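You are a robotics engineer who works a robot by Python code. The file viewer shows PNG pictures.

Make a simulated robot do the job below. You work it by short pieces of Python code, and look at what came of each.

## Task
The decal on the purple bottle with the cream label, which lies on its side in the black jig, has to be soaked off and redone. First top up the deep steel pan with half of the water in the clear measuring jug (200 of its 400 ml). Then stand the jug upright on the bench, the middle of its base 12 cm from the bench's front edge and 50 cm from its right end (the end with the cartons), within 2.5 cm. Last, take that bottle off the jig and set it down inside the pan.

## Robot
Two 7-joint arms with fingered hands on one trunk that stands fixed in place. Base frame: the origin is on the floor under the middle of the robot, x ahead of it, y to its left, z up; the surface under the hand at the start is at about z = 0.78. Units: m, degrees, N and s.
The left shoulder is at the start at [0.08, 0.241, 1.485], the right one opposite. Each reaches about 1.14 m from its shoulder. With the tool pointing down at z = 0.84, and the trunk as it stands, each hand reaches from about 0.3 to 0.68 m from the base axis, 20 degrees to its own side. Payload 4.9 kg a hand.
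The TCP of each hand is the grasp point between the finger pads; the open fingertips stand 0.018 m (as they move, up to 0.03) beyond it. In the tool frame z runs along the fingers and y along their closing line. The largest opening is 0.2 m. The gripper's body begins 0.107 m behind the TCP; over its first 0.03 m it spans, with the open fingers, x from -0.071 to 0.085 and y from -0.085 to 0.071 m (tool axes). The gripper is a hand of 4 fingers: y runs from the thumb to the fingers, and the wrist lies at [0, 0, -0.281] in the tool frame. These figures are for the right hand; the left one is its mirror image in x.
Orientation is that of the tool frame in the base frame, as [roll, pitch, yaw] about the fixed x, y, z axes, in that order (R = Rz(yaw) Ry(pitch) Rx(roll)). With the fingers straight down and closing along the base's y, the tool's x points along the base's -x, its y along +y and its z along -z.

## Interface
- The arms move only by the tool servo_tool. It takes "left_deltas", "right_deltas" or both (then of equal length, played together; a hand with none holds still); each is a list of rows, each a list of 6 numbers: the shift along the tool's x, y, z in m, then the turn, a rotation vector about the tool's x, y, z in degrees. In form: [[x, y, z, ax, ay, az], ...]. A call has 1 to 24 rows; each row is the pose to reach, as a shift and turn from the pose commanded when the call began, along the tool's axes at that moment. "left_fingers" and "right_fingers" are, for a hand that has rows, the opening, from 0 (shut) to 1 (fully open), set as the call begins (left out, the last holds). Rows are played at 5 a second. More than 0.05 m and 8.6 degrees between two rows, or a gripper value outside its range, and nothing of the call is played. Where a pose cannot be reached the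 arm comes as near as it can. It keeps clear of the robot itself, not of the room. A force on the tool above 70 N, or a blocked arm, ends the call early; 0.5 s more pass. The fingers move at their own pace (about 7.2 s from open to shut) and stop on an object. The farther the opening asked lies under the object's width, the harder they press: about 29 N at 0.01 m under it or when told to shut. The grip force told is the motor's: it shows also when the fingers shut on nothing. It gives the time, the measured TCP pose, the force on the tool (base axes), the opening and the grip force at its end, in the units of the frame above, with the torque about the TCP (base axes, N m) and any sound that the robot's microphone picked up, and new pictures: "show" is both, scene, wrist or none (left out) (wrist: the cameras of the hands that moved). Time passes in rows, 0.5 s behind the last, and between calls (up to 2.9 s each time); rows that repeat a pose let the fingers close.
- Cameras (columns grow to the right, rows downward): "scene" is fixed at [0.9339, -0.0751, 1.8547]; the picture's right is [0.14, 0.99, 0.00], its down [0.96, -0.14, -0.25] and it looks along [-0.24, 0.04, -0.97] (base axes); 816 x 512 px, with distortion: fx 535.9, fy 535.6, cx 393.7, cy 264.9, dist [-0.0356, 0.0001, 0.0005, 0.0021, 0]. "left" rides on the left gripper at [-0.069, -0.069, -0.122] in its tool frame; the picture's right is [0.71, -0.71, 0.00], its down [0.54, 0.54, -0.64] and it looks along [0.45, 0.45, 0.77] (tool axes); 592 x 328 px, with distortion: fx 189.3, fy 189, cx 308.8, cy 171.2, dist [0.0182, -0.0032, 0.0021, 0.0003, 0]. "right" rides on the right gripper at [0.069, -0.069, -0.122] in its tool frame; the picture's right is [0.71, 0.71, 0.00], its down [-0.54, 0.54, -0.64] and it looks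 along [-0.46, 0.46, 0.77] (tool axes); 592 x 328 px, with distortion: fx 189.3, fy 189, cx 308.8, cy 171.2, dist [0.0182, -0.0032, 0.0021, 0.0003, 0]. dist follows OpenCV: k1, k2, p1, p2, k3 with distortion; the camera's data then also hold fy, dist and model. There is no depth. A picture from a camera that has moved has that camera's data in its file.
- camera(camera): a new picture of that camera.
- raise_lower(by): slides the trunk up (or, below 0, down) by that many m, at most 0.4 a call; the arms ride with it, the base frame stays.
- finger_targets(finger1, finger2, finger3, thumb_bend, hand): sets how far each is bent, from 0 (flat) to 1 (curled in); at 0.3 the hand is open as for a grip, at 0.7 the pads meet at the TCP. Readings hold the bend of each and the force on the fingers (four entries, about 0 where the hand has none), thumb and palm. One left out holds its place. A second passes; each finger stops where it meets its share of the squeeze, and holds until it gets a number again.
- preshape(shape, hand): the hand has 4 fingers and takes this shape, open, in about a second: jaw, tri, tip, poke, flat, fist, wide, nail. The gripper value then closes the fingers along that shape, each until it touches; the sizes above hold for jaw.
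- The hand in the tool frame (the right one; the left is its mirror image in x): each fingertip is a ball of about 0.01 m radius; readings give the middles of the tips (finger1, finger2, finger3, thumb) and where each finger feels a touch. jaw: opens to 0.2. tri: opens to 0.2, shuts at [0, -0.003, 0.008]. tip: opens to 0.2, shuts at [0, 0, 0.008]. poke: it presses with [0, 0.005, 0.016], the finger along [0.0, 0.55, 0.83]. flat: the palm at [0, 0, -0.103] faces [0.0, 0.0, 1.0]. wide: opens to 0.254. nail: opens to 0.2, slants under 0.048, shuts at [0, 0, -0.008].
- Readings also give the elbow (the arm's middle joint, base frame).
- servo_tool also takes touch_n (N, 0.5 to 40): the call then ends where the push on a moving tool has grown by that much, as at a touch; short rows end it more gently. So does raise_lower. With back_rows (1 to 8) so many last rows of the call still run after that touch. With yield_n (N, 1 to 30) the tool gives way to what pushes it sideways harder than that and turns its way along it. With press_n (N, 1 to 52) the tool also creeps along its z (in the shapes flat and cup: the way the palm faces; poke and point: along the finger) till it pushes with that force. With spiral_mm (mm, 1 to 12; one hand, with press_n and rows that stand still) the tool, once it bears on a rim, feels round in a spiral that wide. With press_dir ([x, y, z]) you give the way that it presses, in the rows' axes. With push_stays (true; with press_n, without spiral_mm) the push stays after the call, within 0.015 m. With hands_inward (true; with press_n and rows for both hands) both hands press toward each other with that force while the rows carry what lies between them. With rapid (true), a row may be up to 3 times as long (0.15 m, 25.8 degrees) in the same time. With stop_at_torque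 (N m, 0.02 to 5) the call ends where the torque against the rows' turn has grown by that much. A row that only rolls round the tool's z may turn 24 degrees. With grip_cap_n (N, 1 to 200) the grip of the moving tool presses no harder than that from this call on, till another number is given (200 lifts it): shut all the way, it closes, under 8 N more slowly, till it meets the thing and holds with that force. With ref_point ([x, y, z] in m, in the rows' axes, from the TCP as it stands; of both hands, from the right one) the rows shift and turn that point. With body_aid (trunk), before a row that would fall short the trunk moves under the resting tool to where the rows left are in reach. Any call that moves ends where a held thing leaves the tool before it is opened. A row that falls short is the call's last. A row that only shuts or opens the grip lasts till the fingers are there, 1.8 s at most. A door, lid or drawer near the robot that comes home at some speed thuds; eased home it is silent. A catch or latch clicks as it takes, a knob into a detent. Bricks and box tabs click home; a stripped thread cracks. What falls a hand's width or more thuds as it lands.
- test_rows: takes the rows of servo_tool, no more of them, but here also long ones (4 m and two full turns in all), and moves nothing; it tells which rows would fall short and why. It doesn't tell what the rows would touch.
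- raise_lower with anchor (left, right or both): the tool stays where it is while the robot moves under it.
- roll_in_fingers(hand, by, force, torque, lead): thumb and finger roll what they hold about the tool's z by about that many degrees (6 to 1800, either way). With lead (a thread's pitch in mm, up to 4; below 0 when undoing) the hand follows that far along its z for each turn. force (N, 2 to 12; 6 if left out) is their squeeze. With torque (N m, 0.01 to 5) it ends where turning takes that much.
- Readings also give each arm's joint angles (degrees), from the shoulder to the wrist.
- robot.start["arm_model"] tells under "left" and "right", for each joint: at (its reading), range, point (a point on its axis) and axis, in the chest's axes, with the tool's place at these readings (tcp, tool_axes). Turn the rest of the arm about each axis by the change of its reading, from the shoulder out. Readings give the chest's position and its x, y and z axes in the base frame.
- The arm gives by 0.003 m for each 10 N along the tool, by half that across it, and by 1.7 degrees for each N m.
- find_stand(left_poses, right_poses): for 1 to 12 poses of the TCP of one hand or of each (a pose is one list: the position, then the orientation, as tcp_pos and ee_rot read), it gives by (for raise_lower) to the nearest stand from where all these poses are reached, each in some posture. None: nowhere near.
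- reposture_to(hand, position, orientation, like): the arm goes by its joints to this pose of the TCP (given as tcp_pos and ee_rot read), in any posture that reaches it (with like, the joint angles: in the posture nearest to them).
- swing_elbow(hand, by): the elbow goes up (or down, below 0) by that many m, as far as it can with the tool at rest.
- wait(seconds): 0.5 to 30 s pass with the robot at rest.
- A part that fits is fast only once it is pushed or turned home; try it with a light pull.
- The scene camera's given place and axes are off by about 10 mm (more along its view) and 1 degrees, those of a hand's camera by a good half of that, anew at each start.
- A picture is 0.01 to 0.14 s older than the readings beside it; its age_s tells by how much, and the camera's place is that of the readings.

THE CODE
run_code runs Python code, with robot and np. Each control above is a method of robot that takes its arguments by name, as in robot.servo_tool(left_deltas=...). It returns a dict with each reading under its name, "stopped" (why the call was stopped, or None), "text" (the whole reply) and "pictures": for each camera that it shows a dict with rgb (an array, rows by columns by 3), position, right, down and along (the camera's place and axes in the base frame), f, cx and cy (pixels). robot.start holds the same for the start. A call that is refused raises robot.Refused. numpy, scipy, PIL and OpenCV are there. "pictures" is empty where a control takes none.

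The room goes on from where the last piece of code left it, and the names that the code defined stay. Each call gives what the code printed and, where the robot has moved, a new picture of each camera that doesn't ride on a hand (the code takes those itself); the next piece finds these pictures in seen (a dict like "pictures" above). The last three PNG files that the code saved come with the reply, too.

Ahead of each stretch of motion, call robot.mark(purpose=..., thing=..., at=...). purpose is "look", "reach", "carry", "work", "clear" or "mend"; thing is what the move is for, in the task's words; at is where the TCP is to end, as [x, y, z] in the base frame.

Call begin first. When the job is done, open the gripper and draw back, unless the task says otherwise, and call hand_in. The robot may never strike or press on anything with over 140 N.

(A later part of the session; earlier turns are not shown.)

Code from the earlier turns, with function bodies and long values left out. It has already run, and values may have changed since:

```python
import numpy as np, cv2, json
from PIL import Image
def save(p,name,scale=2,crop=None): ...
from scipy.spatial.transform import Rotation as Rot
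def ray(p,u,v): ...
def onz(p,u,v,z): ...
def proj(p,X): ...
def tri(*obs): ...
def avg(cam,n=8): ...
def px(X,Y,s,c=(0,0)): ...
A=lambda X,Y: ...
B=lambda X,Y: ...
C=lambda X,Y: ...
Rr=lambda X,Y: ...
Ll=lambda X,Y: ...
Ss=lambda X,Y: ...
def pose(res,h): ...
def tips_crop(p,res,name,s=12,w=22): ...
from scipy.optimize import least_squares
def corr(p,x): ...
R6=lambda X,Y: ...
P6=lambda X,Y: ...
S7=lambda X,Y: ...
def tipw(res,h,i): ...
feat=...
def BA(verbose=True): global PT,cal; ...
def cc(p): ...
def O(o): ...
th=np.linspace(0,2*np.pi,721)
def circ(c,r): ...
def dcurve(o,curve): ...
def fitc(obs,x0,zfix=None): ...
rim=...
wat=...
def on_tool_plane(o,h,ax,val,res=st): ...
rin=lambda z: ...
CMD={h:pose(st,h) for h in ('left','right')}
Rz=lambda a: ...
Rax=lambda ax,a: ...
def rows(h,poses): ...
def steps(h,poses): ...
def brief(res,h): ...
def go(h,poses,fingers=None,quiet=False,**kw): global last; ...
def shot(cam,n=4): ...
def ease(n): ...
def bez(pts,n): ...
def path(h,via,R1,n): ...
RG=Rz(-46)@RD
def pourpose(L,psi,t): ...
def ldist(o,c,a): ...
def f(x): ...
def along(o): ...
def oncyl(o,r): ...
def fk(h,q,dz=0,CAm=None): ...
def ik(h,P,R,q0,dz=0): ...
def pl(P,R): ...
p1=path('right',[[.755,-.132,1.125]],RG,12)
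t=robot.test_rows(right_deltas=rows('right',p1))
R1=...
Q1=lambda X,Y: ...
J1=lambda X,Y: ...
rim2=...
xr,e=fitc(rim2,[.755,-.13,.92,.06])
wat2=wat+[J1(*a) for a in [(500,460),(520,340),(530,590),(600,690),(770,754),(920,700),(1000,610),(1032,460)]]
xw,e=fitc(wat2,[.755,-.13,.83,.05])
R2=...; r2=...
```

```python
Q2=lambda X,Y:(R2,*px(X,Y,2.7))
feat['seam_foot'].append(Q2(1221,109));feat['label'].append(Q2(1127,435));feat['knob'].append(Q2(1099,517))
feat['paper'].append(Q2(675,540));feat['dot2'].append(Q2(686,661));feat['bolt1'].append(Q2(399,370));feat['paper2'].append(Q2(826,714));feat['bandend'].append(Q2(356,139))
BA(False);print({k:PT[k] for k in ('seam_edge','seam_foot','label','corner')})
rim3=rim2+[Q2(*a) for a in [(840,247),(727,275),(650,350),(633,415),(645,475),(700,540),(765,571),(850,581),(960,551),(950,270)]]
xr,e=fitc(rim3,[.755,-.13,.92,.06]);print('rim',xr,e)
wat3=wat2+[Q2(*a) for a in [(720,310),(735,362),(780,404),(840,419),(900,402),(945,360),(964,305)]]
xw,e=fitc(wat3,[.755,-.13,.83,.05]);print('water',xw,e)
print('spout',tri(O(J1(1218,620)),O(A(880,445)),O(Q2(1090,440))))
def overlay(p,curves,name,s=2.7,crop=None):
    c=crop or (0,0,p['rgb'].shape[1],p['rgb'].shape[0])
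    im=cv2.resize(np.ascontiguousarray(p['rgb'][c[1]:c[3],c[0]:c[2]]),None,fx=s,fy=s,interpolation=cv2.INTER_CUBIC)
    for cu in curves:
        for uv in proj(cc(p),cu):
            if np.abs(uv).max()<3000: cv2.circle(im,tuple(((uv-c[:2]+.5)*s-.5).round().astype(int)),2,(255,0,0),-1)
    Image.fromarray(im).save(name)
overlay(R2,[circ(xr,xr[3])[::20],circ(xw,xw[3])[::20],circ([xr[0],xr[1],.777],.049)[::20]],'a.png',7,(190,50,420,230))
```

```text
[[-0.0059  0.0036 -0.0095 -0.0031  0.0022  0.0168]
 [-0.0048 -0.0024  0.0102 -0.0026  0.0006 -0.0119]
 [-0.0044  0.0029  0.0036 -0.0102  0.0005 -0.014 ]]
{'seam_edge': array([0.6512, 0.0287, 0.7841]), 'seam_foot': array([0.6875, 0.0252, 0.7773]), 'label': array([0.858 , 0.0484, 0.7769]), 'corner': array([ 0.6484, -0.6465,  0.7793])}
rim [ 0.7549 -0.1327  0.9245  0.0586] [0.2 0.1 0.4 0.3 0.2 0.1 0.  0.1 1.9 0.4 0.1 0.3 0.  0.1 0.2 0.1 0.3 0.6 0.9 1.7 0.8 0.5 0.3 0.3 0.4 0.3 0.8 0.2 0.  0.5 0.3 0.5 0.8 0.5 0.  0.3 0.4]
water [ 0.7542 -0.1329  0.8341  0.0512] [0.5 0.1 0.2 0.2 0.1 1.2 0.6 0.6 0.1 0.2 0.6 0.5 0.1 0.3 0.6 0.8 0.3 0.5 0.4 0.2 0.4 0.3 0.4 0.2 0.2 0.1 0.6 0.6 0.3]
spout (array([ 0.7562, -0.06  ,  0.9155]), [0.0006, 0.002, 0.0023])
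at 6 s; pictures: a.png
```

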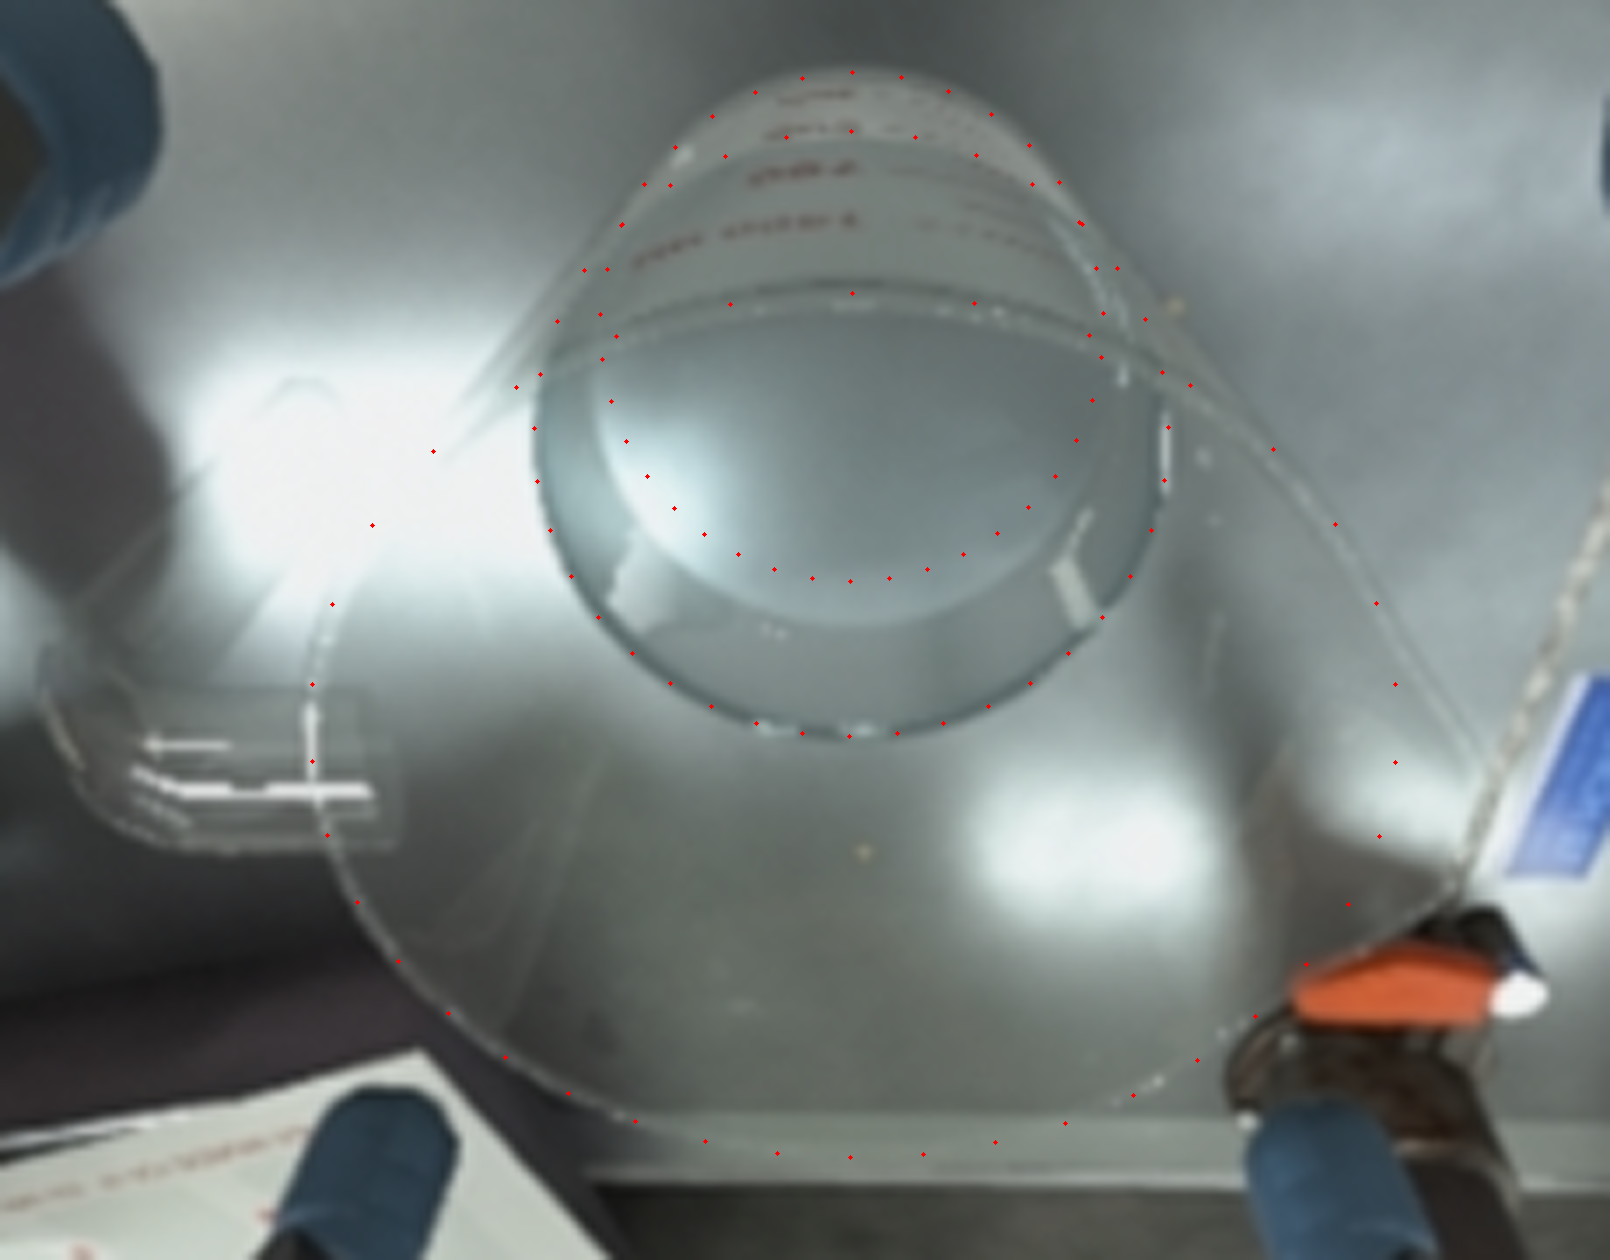

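```python
CMD['right']=pose(r2,'right')
G=np.array([.7547,-.1328,.901])
p=path('right',[G],RG,5);p+= [p[-1]]*9
r3=go('right',p,fingers=.45)
R3=shot('right');save(R3,'a.png',2.7)
```

```text
t 9.3 stopped None
right_tcp_pos: [0.7549, -0.1325, 0.9021]
right_ee_rot: [179.9, 0.1, 133.6]
right_contact_force: [-1.2, -1.4, -0.2]
right_mean force: [-0.32, -0.55, 0.59]
right_wrist_torque: [0.04, -0.03, -0.04]
right_width: 0.1078
right_grasp_force: 28.8
right_shape: jaw
right_bend: [0.48, 0.48, 0.49, 0.49]
right_finger forces: [27.5, 30.4, 24.9, 0.1, 25.2, 0.0]
right_fingertips: [[0.0643, -0.0007, 0.0071], [-0.0007, 0.0651, 0.0078], [-0.0636, -0.0011, 0.0085], [0.0001, -0.062, 0.0077]]
right_touch: [[0.058, -0.0008, 0.0066], [0.0005, 0.0595, 0.0078], [-0.0571, 0.0002, 0.0073], [-0.001, -0.0561, 0.0069]]
right_joint angles: [30.9, 68.0, -76.8, 86.0, 66.4, -100.6, 6.7]
right_elbow: [0.4618, -0.4234, 1.1229]
right joints allow a turn about the tool's z of: [170.0, -180.0]
trunk travel left (down, up): [-0.302, 0.538]
chest position: [0.0053, -0.002, 1.2844]
at 9 s; pictures: scene, a.png
```

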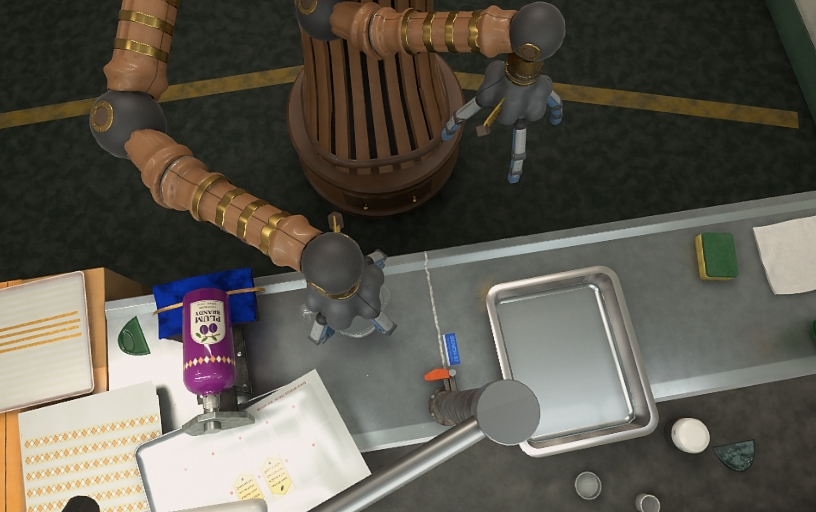

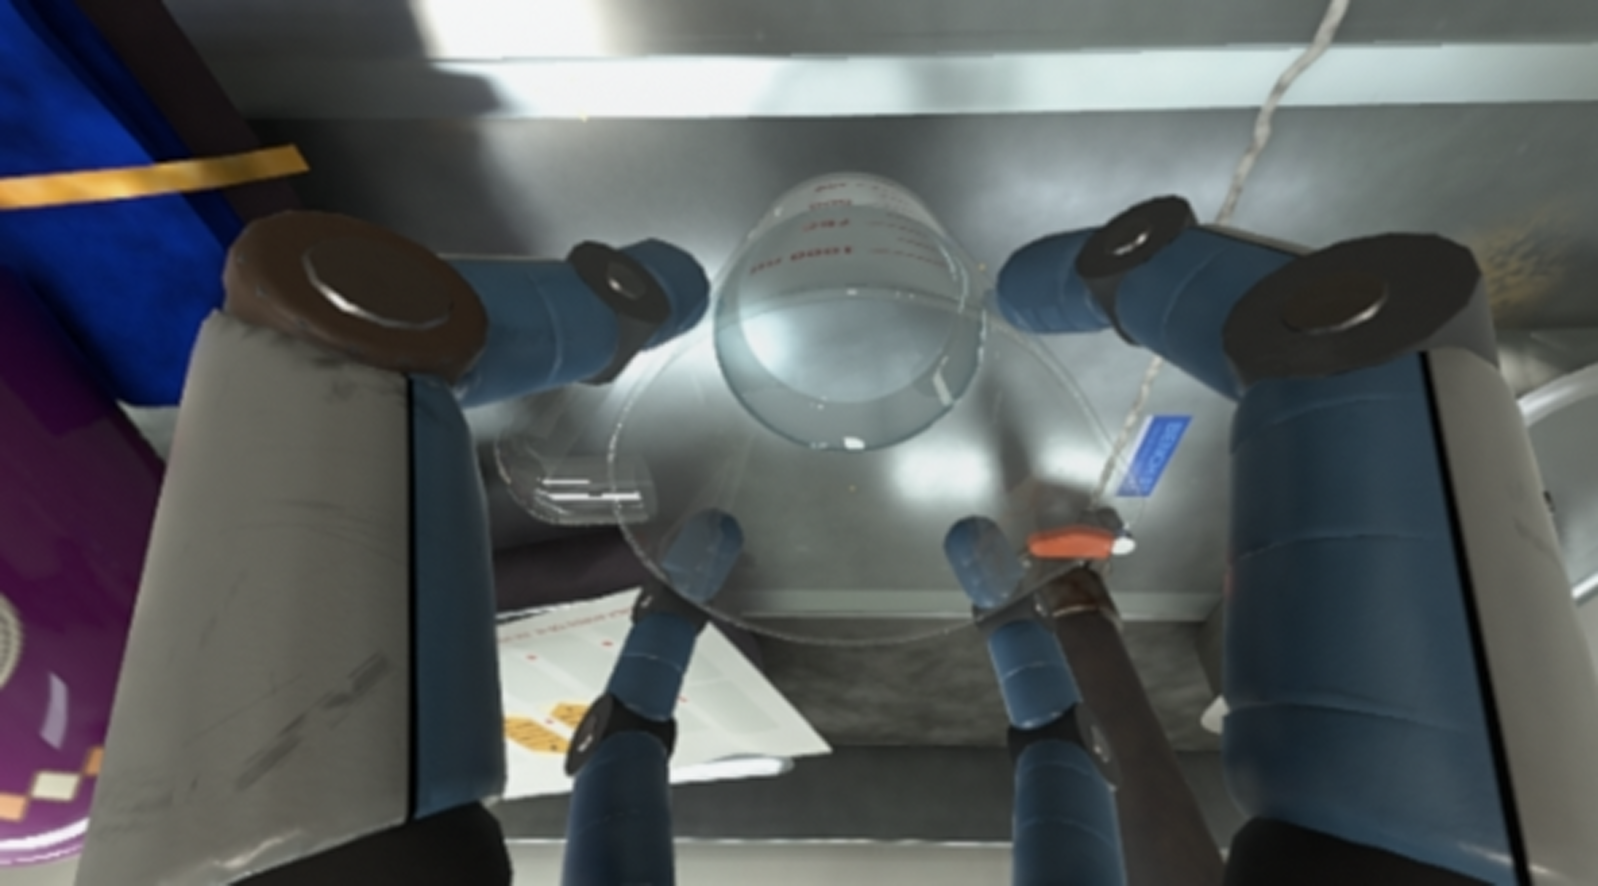

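```python
Pg,Rg=pose(r3,'right')
LIP=np.array([.072/2**.5,.072/2**.5,-.0134])
jugpts=np.vstack([circ([0,0,.125],.049)[::20],circ([0,0,.05],.054)[::20],circ([0,0,-.0224],.06)[::20],LIP,[[-.07,-.07,-.015],[-.066,-.066,.08],[.08,-.08,-.122]],circ([0,0,-.06],.095)[::180],circ([0,0,.018],.075)[::180],circ([0,0,-.13],.09)[::45]])
def clear(poses,pts):
    for P,R in poses:
        W=P+pts@R.T
        q=np.abs(W[:,:2]-[.917,.256])-[.157,.127];dr=np.where(q.max(1)>0,np.linalg.norm(np.maximum(q,0),axis=1),-q.max(1))
        dr=np.hypot(np.maximum(dr-.008,0),np.maximum(W[:,2]-.842,0))
        print(P.round(3),'tilt %.0f low %.3f panrim %.3f post %.3f'%(np.degrees(np.arccos(-R[2,2])),W[:,2].min(),dr.min(),np.linalg.norm(W[:,:2]-[.962,.02],axis=1).min()-.025))
PSI=105
def pour(t):
    a=np.radians(t);return pourpose([.895,.25,.843+.1385*np.cos(a)-.023*np.sin(a)],PSI,t)
sm=lambda x:(lambda y:y*y*(3-2*y))(np.clip(x,0,1))
n=24
ps=bez([G,G+[0,0,.15],[.73,-.1,1.0],[.74,.12,1.0],[.80,.22,1.01],pour(42)[0]],n)
u=np.arange(1,n+1)/n
carry=[(p,pourpose([0,0,0],-1+(PSI+1)*sm((k-.08)/.92),42*sm((k-.45)/.55))[1]) for p,k in zip(ps,u)]
print(steps('right',carry));clear(carry+[pour(t) for t in (50,60,70)],jugpts)
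print(robot.test_rows(right_deltas=rows('right',carry))['text'])
print(robot.test_rows(right_deltas=rows('right',carry[1::2]+[pour(t) for t in (50,60,70)]))['text'])
```

```text
(np.float64(0.03704796566210589), np.float64(8.09329874364867))
[ 0.755 -0.133  0.903] tilt 0 low 0.778 panrim 0.197 post 0.139
[ 0.755 -0.133  0.911] tilt 0 low 0.786 panrim 0.199 post 0.139
[ 0.754 -0.132  0.923] tilt 0 low 0.798 panrim 0.202 post 0.139
[ 0.754 -0.131  0.939] tilt 0 low 0.814 panrim 0.203 post 0.140
[ 0.753 -0.128  0.959] tilt 0 low 0.834 panrim 0.200 post 0.141
[ 0.75  -0.118  0.981] tilt 0 low 0.856 panrim 0.191 post 0.138
[ 0.748 -0.095  0.997] tilt 0 low 0.872 panrim 0.171 post 0.130
[ 0.747 -0.065  1.004] tilt 0 low 0.879 panrim 0.143 post 0.117
[ 0.748 -0.032  1.006] tilt 0 low 0.881 panrim 0.112 post 0.108
[0.752 0.003 1.006] tilt 0 low 0.881 panrim 0.080 post 0.096
[0.759 0.039 1.005] tilt 0 low 0.880 panrim 0.051 post 0.084
[0.768 0.074 1.004] tilt 1 low 0.878 panrim 0.036 post 0.089
[0.78  0.109 1.002] tilt 3 low 0.874 panrim 0.032 post 0.083
[0.796 0.142 1.   ] tilt 6 low 0.870 panrim 0.028 post 0.081
[0.815 0.172 0.997] tilt 10 low 0.866 panrim 0.027 post 0.095
[0.836 0.197 0.994] tilt 14 low 0.861 panrim 0.029 post 0.113
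[0.859 0.218 0.99 ] tilt 19 low 0.856 panrim 0.039 post 0.118
[0.881 0.234 0.986] tilt 24 low 0.852 panrim 0.053 post 0.127
[0.902 0.246 0.982] tilt 28 low 0.848 panrim 0.067 post 0.136
[0.92  0.254 0.977] tilt 33 low 0.846 panrim 0.067 post 0.124
[0.935 0.26  0.974] tilt 36 low 0.844 panrim 0.055 post 0.115
[0.946 0.263 0.971] tilt 39 low 0.844 panrim 0.045 post 0.109
[0.953 0.265 0.969] tilt 41 low 0.843 panrim 0.039 post 0.105
[0.955 0.266 0.969] tilt 42 low 0.843 panrim 0.037 post 0.104
[0.95  0.265 0.961] tilt 50 low 0.843 panrim 0.034 post 0.108
[0.941 0.262 0.948] tilt 60 low 0.843 panrim 0.030 post 0.116
[0.931 0.26  0.932] tilt 70 low 0.843 panrim 0.028 post 0.126
every row is in reach
right fingertips at the last pose, as now bent (base frame): [[0.942, 0.214, 0.934], [0.917, 0.302, 0.933], [0.984, 0.317, 0.994], [1.005, 0.232, 0.993]]
every row is in reach
right fingertips at the last pose, as now bent (base frame): [[0.937, 0.213, 0.888], [0.913, 0.301, 0.887], [0.944, 0.307, 0.973], [0.965, 0.222, 0.971]]
at 9 s; pictures: scene
```

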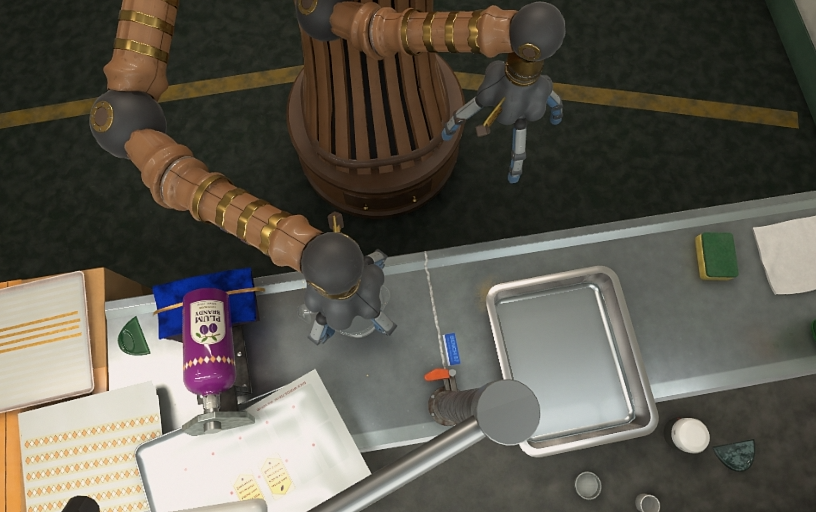

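```python
robot.mark(purpose='carry',thing='clear measuring jug',at=[*map(float,carry[-1][0])])
r4=go('right',carry)
w0=robot.wait(seconds=3);brief(w0,'right')
R4=shot('right');S4=shot('scene');save(R4,'a.png',2.7);save(S4,'b.png',4,(380,160,720,500))
```

```text
t 15.2 stopped None
right_tcp_pos: [0.957, 0.2646, 0.9708]
right_ee_rot: [-147.9, 28.3, -112.3]
right_contact_force: [0.1, 0.5, -4.8]
right_wrist_torque: [-0.07, 0.23, -0.02]
right_width: 0.1076
right_grasp_force: 28.9
right_shape: jaw
right_bend: [0.48, 0.47, 0.49, 0.49]
right_finger forces: [28.6, 32.1, 23.9, 0.0, 16.4, 0.1]
right_fingertips: [[0.0649, 0.0022, 0.0077], [0.0009, 0.0671, 0.0081], [-0.0631, 0.0016, 0.0082], [-0.0001, -0.06, 0.0063]]
right_touch: [[0.0578, 0.0007, 0.0072], [0.0024, 0.0599, 0.0078], [-0.0568, 0.0028, 0.0071], [-0.0018, -0.0538, 0.007]]
right_joint angles: [-13.6, 82.7, -90.2, 41.3, 53.1, -54.4, -82.4]
right_elbow: [0.4995, -0.0994, 1.2283]
right joints allow a turn about the tool's z of: [270.0, -90.0]
trunk travel left (down, up): [-0.302, 0.538]
chest position: [0.007, 0.0017, 1.2844]
t 18.4 stopped None
right_tcp_pos: [0.957, 0.2647, 0.9706]
right_ee_rot: [-147.9, 28.3, -112.3]
right_contact_force: [-0.7, 0.4, -6.3]
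right_mean force: [-0.06, 0.08, -5.59]
right_wrist_torque: [-0.03, 0.22, -0.04]
right_width: 0.1076
right_grasp_force: 28.8
right_shape: jaw
right_bend: [0.48, 0.47, 0.49, 0.49]
right_finger forces: [27.8, 32.5, 23.6, 0.1, 13.8, 0.0]
right_fingertips: [[0.0649, 0.0022, 0.0077], [0.0005, 0.0674, 0.0089], [-0.0633, 0.0032, 0.0087], [-0.0003, -0.0601, 0.0066]]
right_touch: [[0.058, 0.0027, 0.0069], [0.0018, 0.063, 0.0085], [-0.0572, 0.0038, 0.0071], [-0.0009, -0.0542, 0.0066]]
right_joint angles: [-13.6, 82.7, -90.1, 41.3, 53.1, -54.4, -82.5]
right_elbow: [0.4995, -0.0994, 1.2283]
trunk travel left (down, up): [-0.302, 0.538]
chest position: [0.007, 0.0018, 1.2844]
at 18 s; pictures: scene, a.png, b.png
```

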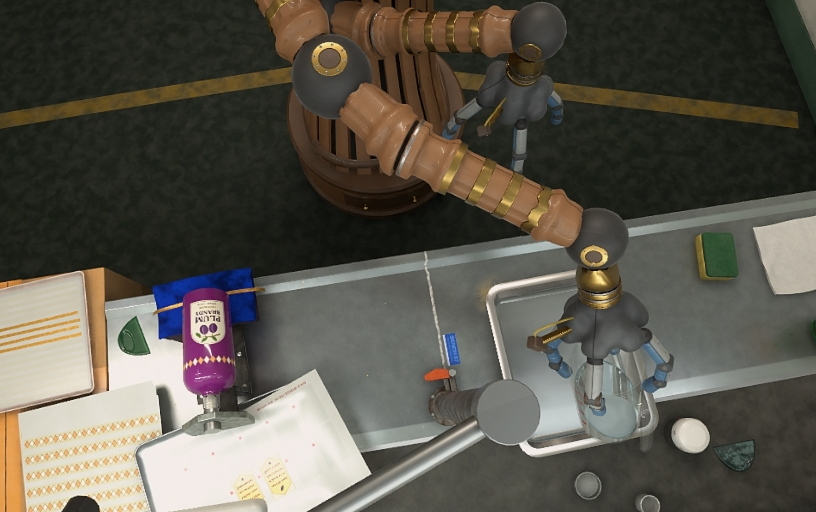

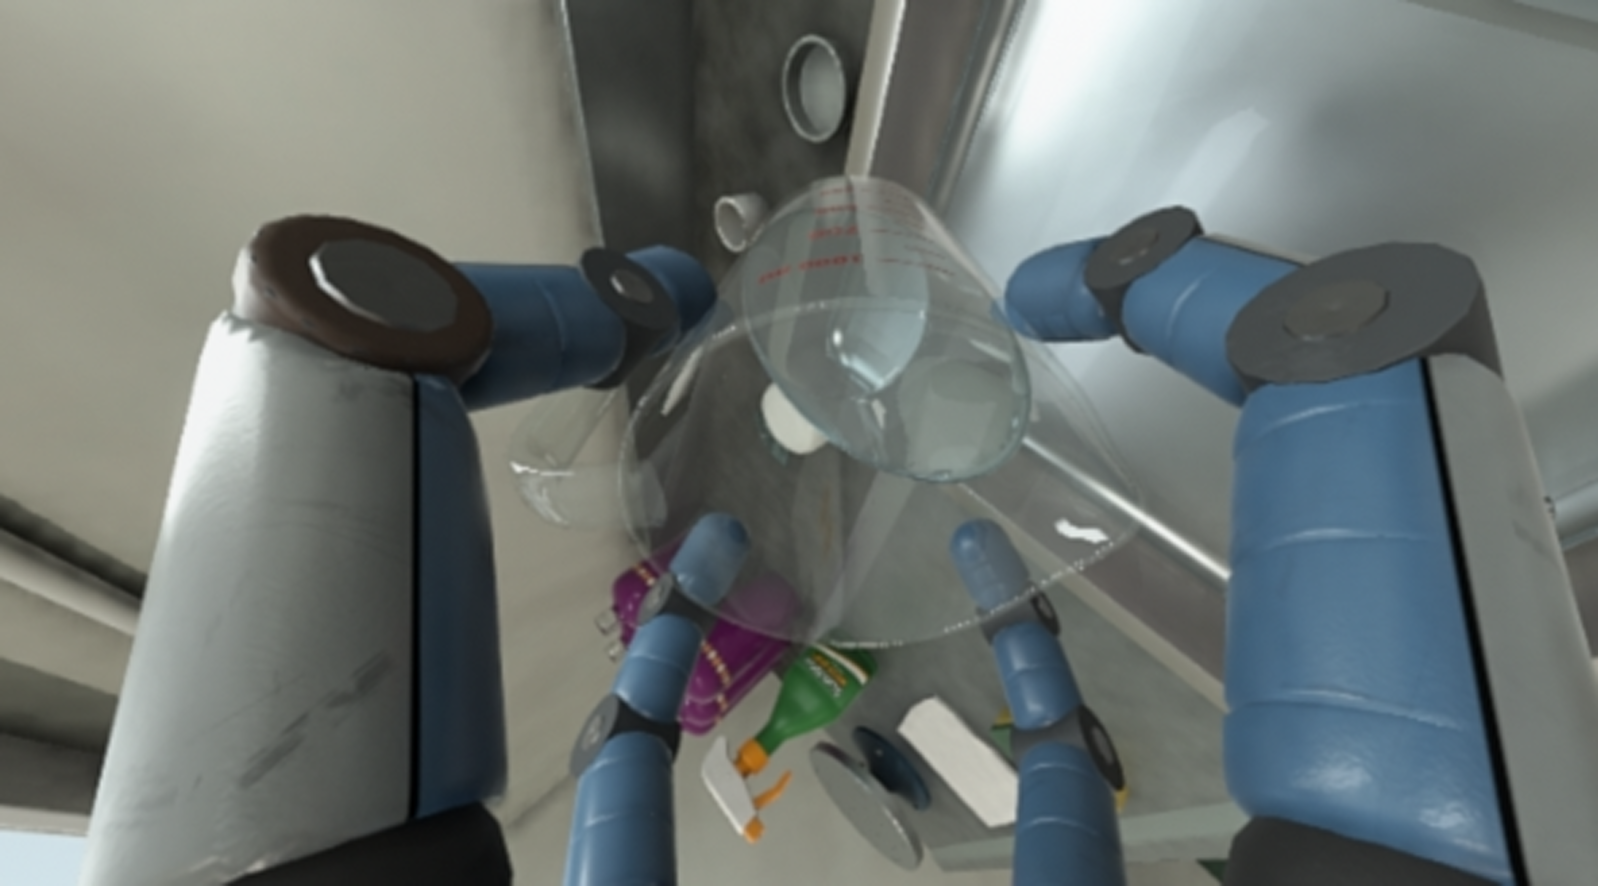

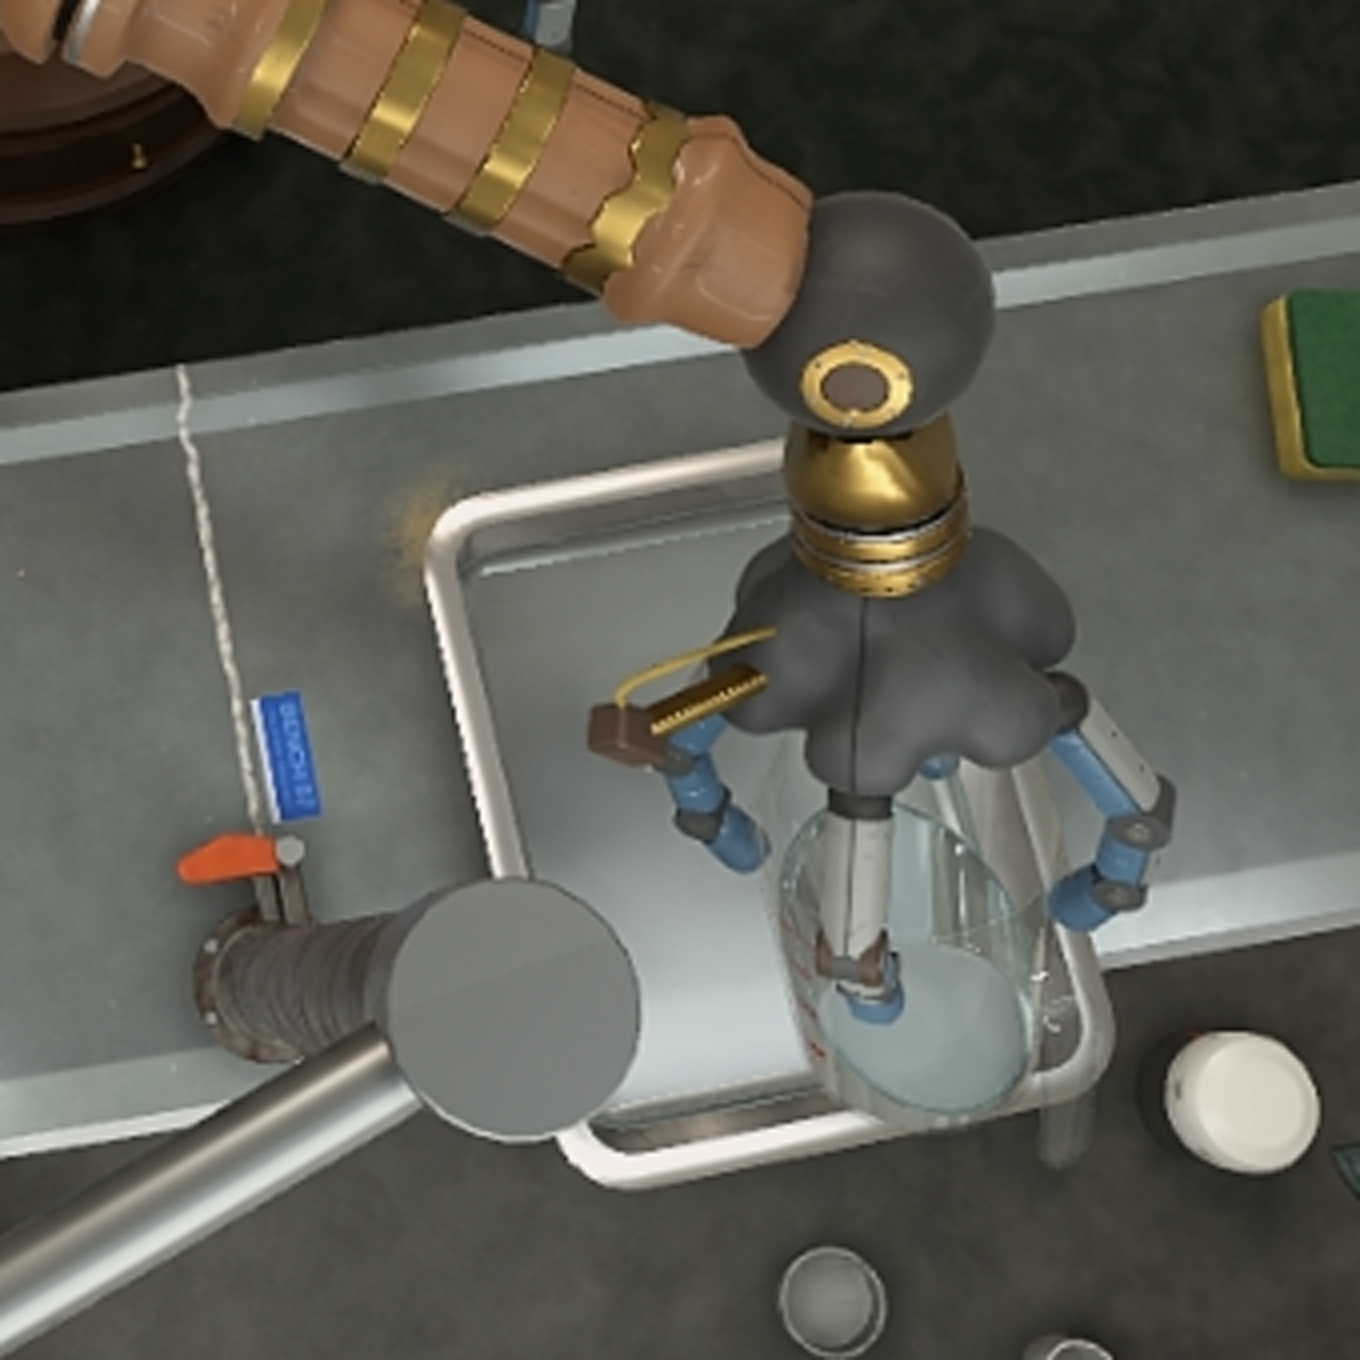

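```python
rin=lambda z:0.0470+0.073*z
g=np.mgrid[-.0615:.062:.001,-.0615:.062:.001,0.005:.1475:.001].reshape(3,-1).T
g=g[np.hypot(g[:,0],g[:,1])<rin(g[:,2])];g=g+np.random.uniform(-.0005,.0005,g.shape)
# jug frame: origin base centre, x to the spout, z up
RJ0=Rz(89);PJ0=np.array([.7547,-.1328,.777])
RTJ=Rg.T@RJ0;PTJ=Rg.T@(PJ0-Pg)
def jugpose(res,x=np.zeros(6)):
    P,R=pose(res,'right');Rj=R@RTJ;Pj=P+R@PTJ
    c=Pj+Rj@[0,0,.118];dR=Rj@Rot.from_rotvec(x[3:6]).as_matrix()
    return c+Rj@x[:3]-dR@[0,0,.118],dR
def waterline(Pj,Rj,h):
    n=Rj[2];k=n[0]*np.cos(th)+n[1]*np.sin(th)
    z=(h-Pj[2]-.047*k)/(n[2]+.073*k);z=np.clip(z,.0045,.1475);r=rin(z)
    return Pj+np.stack([r*np.cos(th),r*np.sin(th),z],1)@Rj.T
def vol(Pj,Rj,h): return ((g@Rj[2]+Pj[2])<h).sum()/1000
def lev(Pj,Rj,v): return np.sort(g@Rj[2]+Pj[2])[int(v*1000)]
def jc(Pj,Rj,z,r): return Pj+circ([0,0,z],r)@Rj.T
Q4=lambda X,Y:(R4,*px(X,Y,2.7))
def fitjug(res,rimo,baseo):
    def f(x):
        Pj,Rj=jugpose(res,x)
        return np.r_[[dcurve(o,jc(Pj,Rj,.1475,.0586))/.4 for o in rimo],[dcurve(o,jc(Pj,Rj,.002,.0495))/.5 for o in baseo],x/[.004,.004,.002,.02,.02,.01]]
    s=least_squares(f,np.full(6,1e-3),x_scale=.01,diff_step=1e-2);return s.x,s.fun.round(1)
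x4,e=fitjug(w0,[Q4(*a) for a in [(858,299),(730,330),(660,385),(621,470),(640,550),(720,620),(860,645),(960,630),(1040,345)]],[Q4(858,175)])
print(x4,e)
Pj,Rj=jugpose(w0,x4);print('tilt',np.degrees(np.arccos(Rj[2,2])))
def fitwater(Pj,Rj,obs,v0):
    s=least_squares(lambda h:[dcurve(o,waterline(Pj,Rj,h[0])) for o in obs],[lev(Pj,Rj,v0)],diff_step=1e-4);return s.x[0],vol(Pj,Rj,s.x[0]),s.fun.round(1)
print(fitwater(Pj,Rj,[Q4(*a) for a in [(745,290),(770,375),(850,453),(945,483),(1010,457),(1031,400),(1018,335)]],400))
cur=[jc(Pj,Rj,.1475,.0586)[::20],jc(Pj,Rj,.002,.0495)[::20],waterline(Pj,Rj,lev(Pj,Rj,400))[::20],[Pj+Rj@[.072,0,.1385]]]
overlay(R4,cur,'a.png',6,(190,50,440,250));overlay(S4,cur,'b.png',10,(550,330,680,460))
for t in range(48,72,2):
    a=np.radians(t);h=g[:,2]*np.cos(a)-g[:,0]*np.sin(a)
    print(t,[int((h<zz*np.cos(a)-rr*np.sin(a)).sum()//1000) for rr,zz in ((.0578,.1475),(.071,.1475),(.071,.1385))])
```

```text
[ 0.0019 -0.0022  0.0021  0.0017  0.0216 -0.    ] [ 0.6  1.3  0.6  0.6  0.1  1.5  1.6  0.7  0.   0.2  0.5 -0.6  1.   0.1  1.1 -0. ]
tilt 43.00292796419631
(np.float64(0.9196705625320488), np.float64(396.505), array([1.9, 0.3, 0.3, 0.9, 0.1, 0.8, 0.1]))
48 [646, 517, 441]
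50 [607, 471, 396]
52 [566, 423, 352]
54 [522, 374, 309]
56 [476, 328, 268]
58 [430, 283, 230]
60 [385, 241, 193]
62 [341, 201, 160]
64 [299, 164, 129]
66 [259, 130, 101]
68 [221, 100, 76]
70 [185, 73, 54]
at 18 s; pictures: a.png, b.png
```

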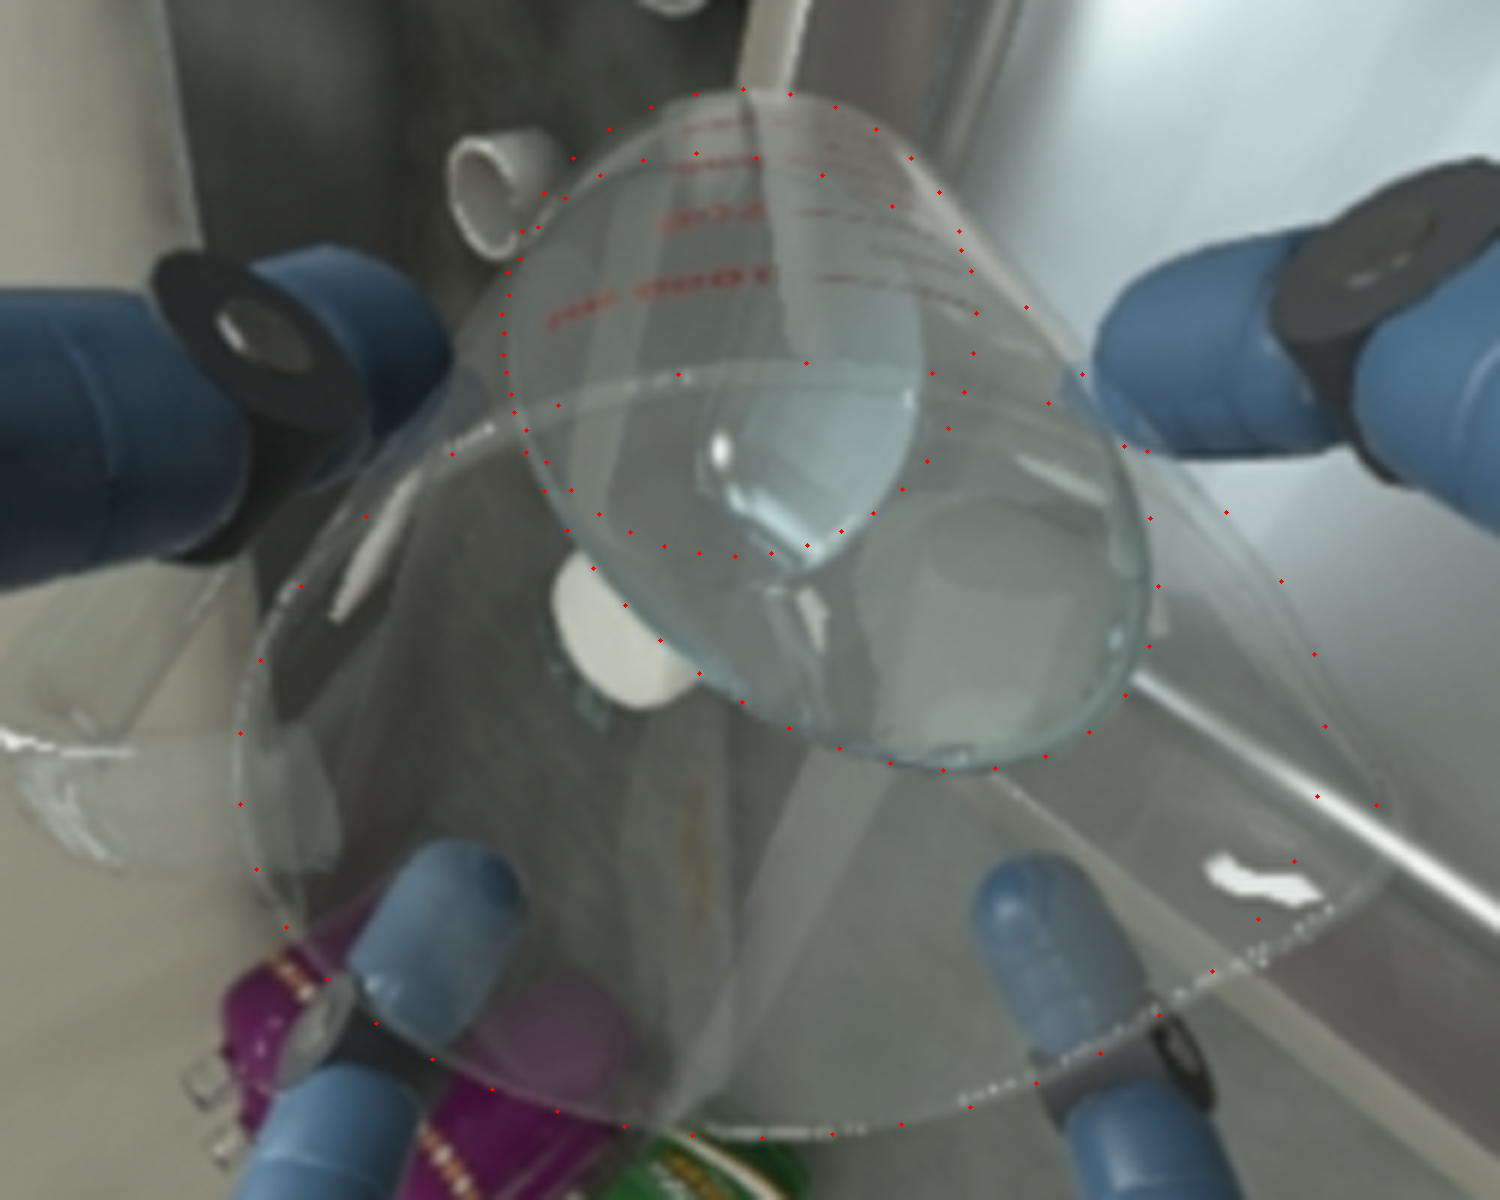

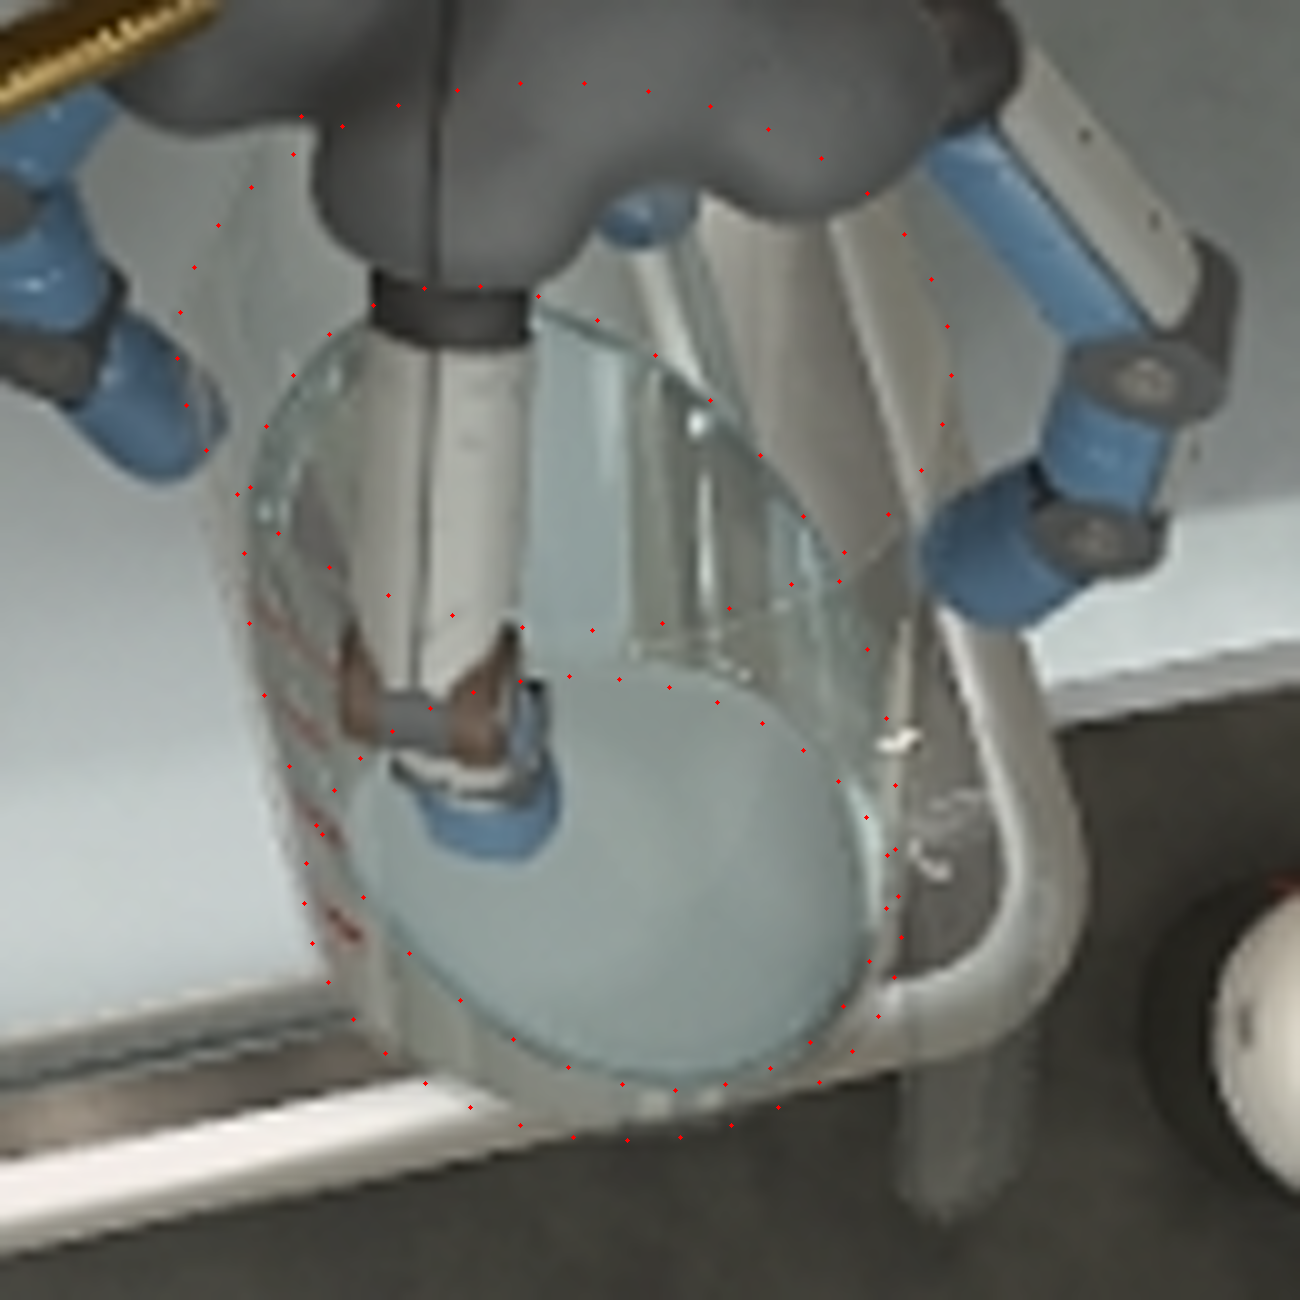

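```python
robot.mark(purpose='work',thing='pour half of the water from the measuring jug into the deep steel pan',at=[*map(float,pour(64)[0])])
p=[pour(42+15.5*e) for e in ease(16)];p+=[p[-1]]*8
r5=go('right',p)
R5=shot('right');S5=shot('scene')
def view(res,Rp,Sp,vs,x=None):
    Pj,Rj=jugpose(res,x4 if x is None else x);print('tilt',np.degrees(np.arccos(Rj[2,2])))
    cur=[jc(Pj,Rj,.1475,.0586)[::20]]+[waterline(Pj,Rj,lev(Pj,Rj,v))[::20] for v in vs]
    overlay(Rp,cur,'a.png',6,(200,40,470,250));overlay(Sp,cur,'b.png',8,(520,300,680,460))
view(r5,R5,S5,[400,300])
```

```text
t 23.7 stopped None
right_tcp_pos: [0.9457, 0.261, 0.9521]
right_ee_rot: [-132.2, 36.7, -103.6]
right_contact_force: [0.1, 0.5, -5.2]
right_mean force: [-0.08, 0.25, -5.43]
right_wrist_torque: [-0.08, 0.23, 0.01]
right_width: 0.1076
right_grasp_force: 28.7
right_shape: jaw
right_bend: [0.48, 0.47, 0.49, 0.49]
right_finger forces: [28.0, 32.2, 22.6, 0.1, 12.1, 0.1]
right_fingertips: [[0.064, 0.002, 0.0085], [0.0005, 0.0674, 0.0089], [-0.0633, 0.0032, 0.0087], [-0.0003, -0.0601, 0.0066]]
right_touch: [[0.0578, 0.002, 0.0078], [0.0014, 0.0618, 0.0079], [-0.0568, 0.004, 0.0071], [-0.0012, -0.0527, 0.0068]]
right_joint angles: [-6.3, 79.7, -98.5, 58.9, 27.0, -51.2, -55.3]
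right_elbow: [0.5117, -0.1498, 1.2003]
right joints allow a turn about the tool's z of: [230.0, -140.0]
trunk travel left (down, up): [-0.302, 0.538]
chest position: [0.0061, 0.0007, 1.2865]
tilt 58.651247806693405
at 26 s; pictures: scene, a.png, b.png
```

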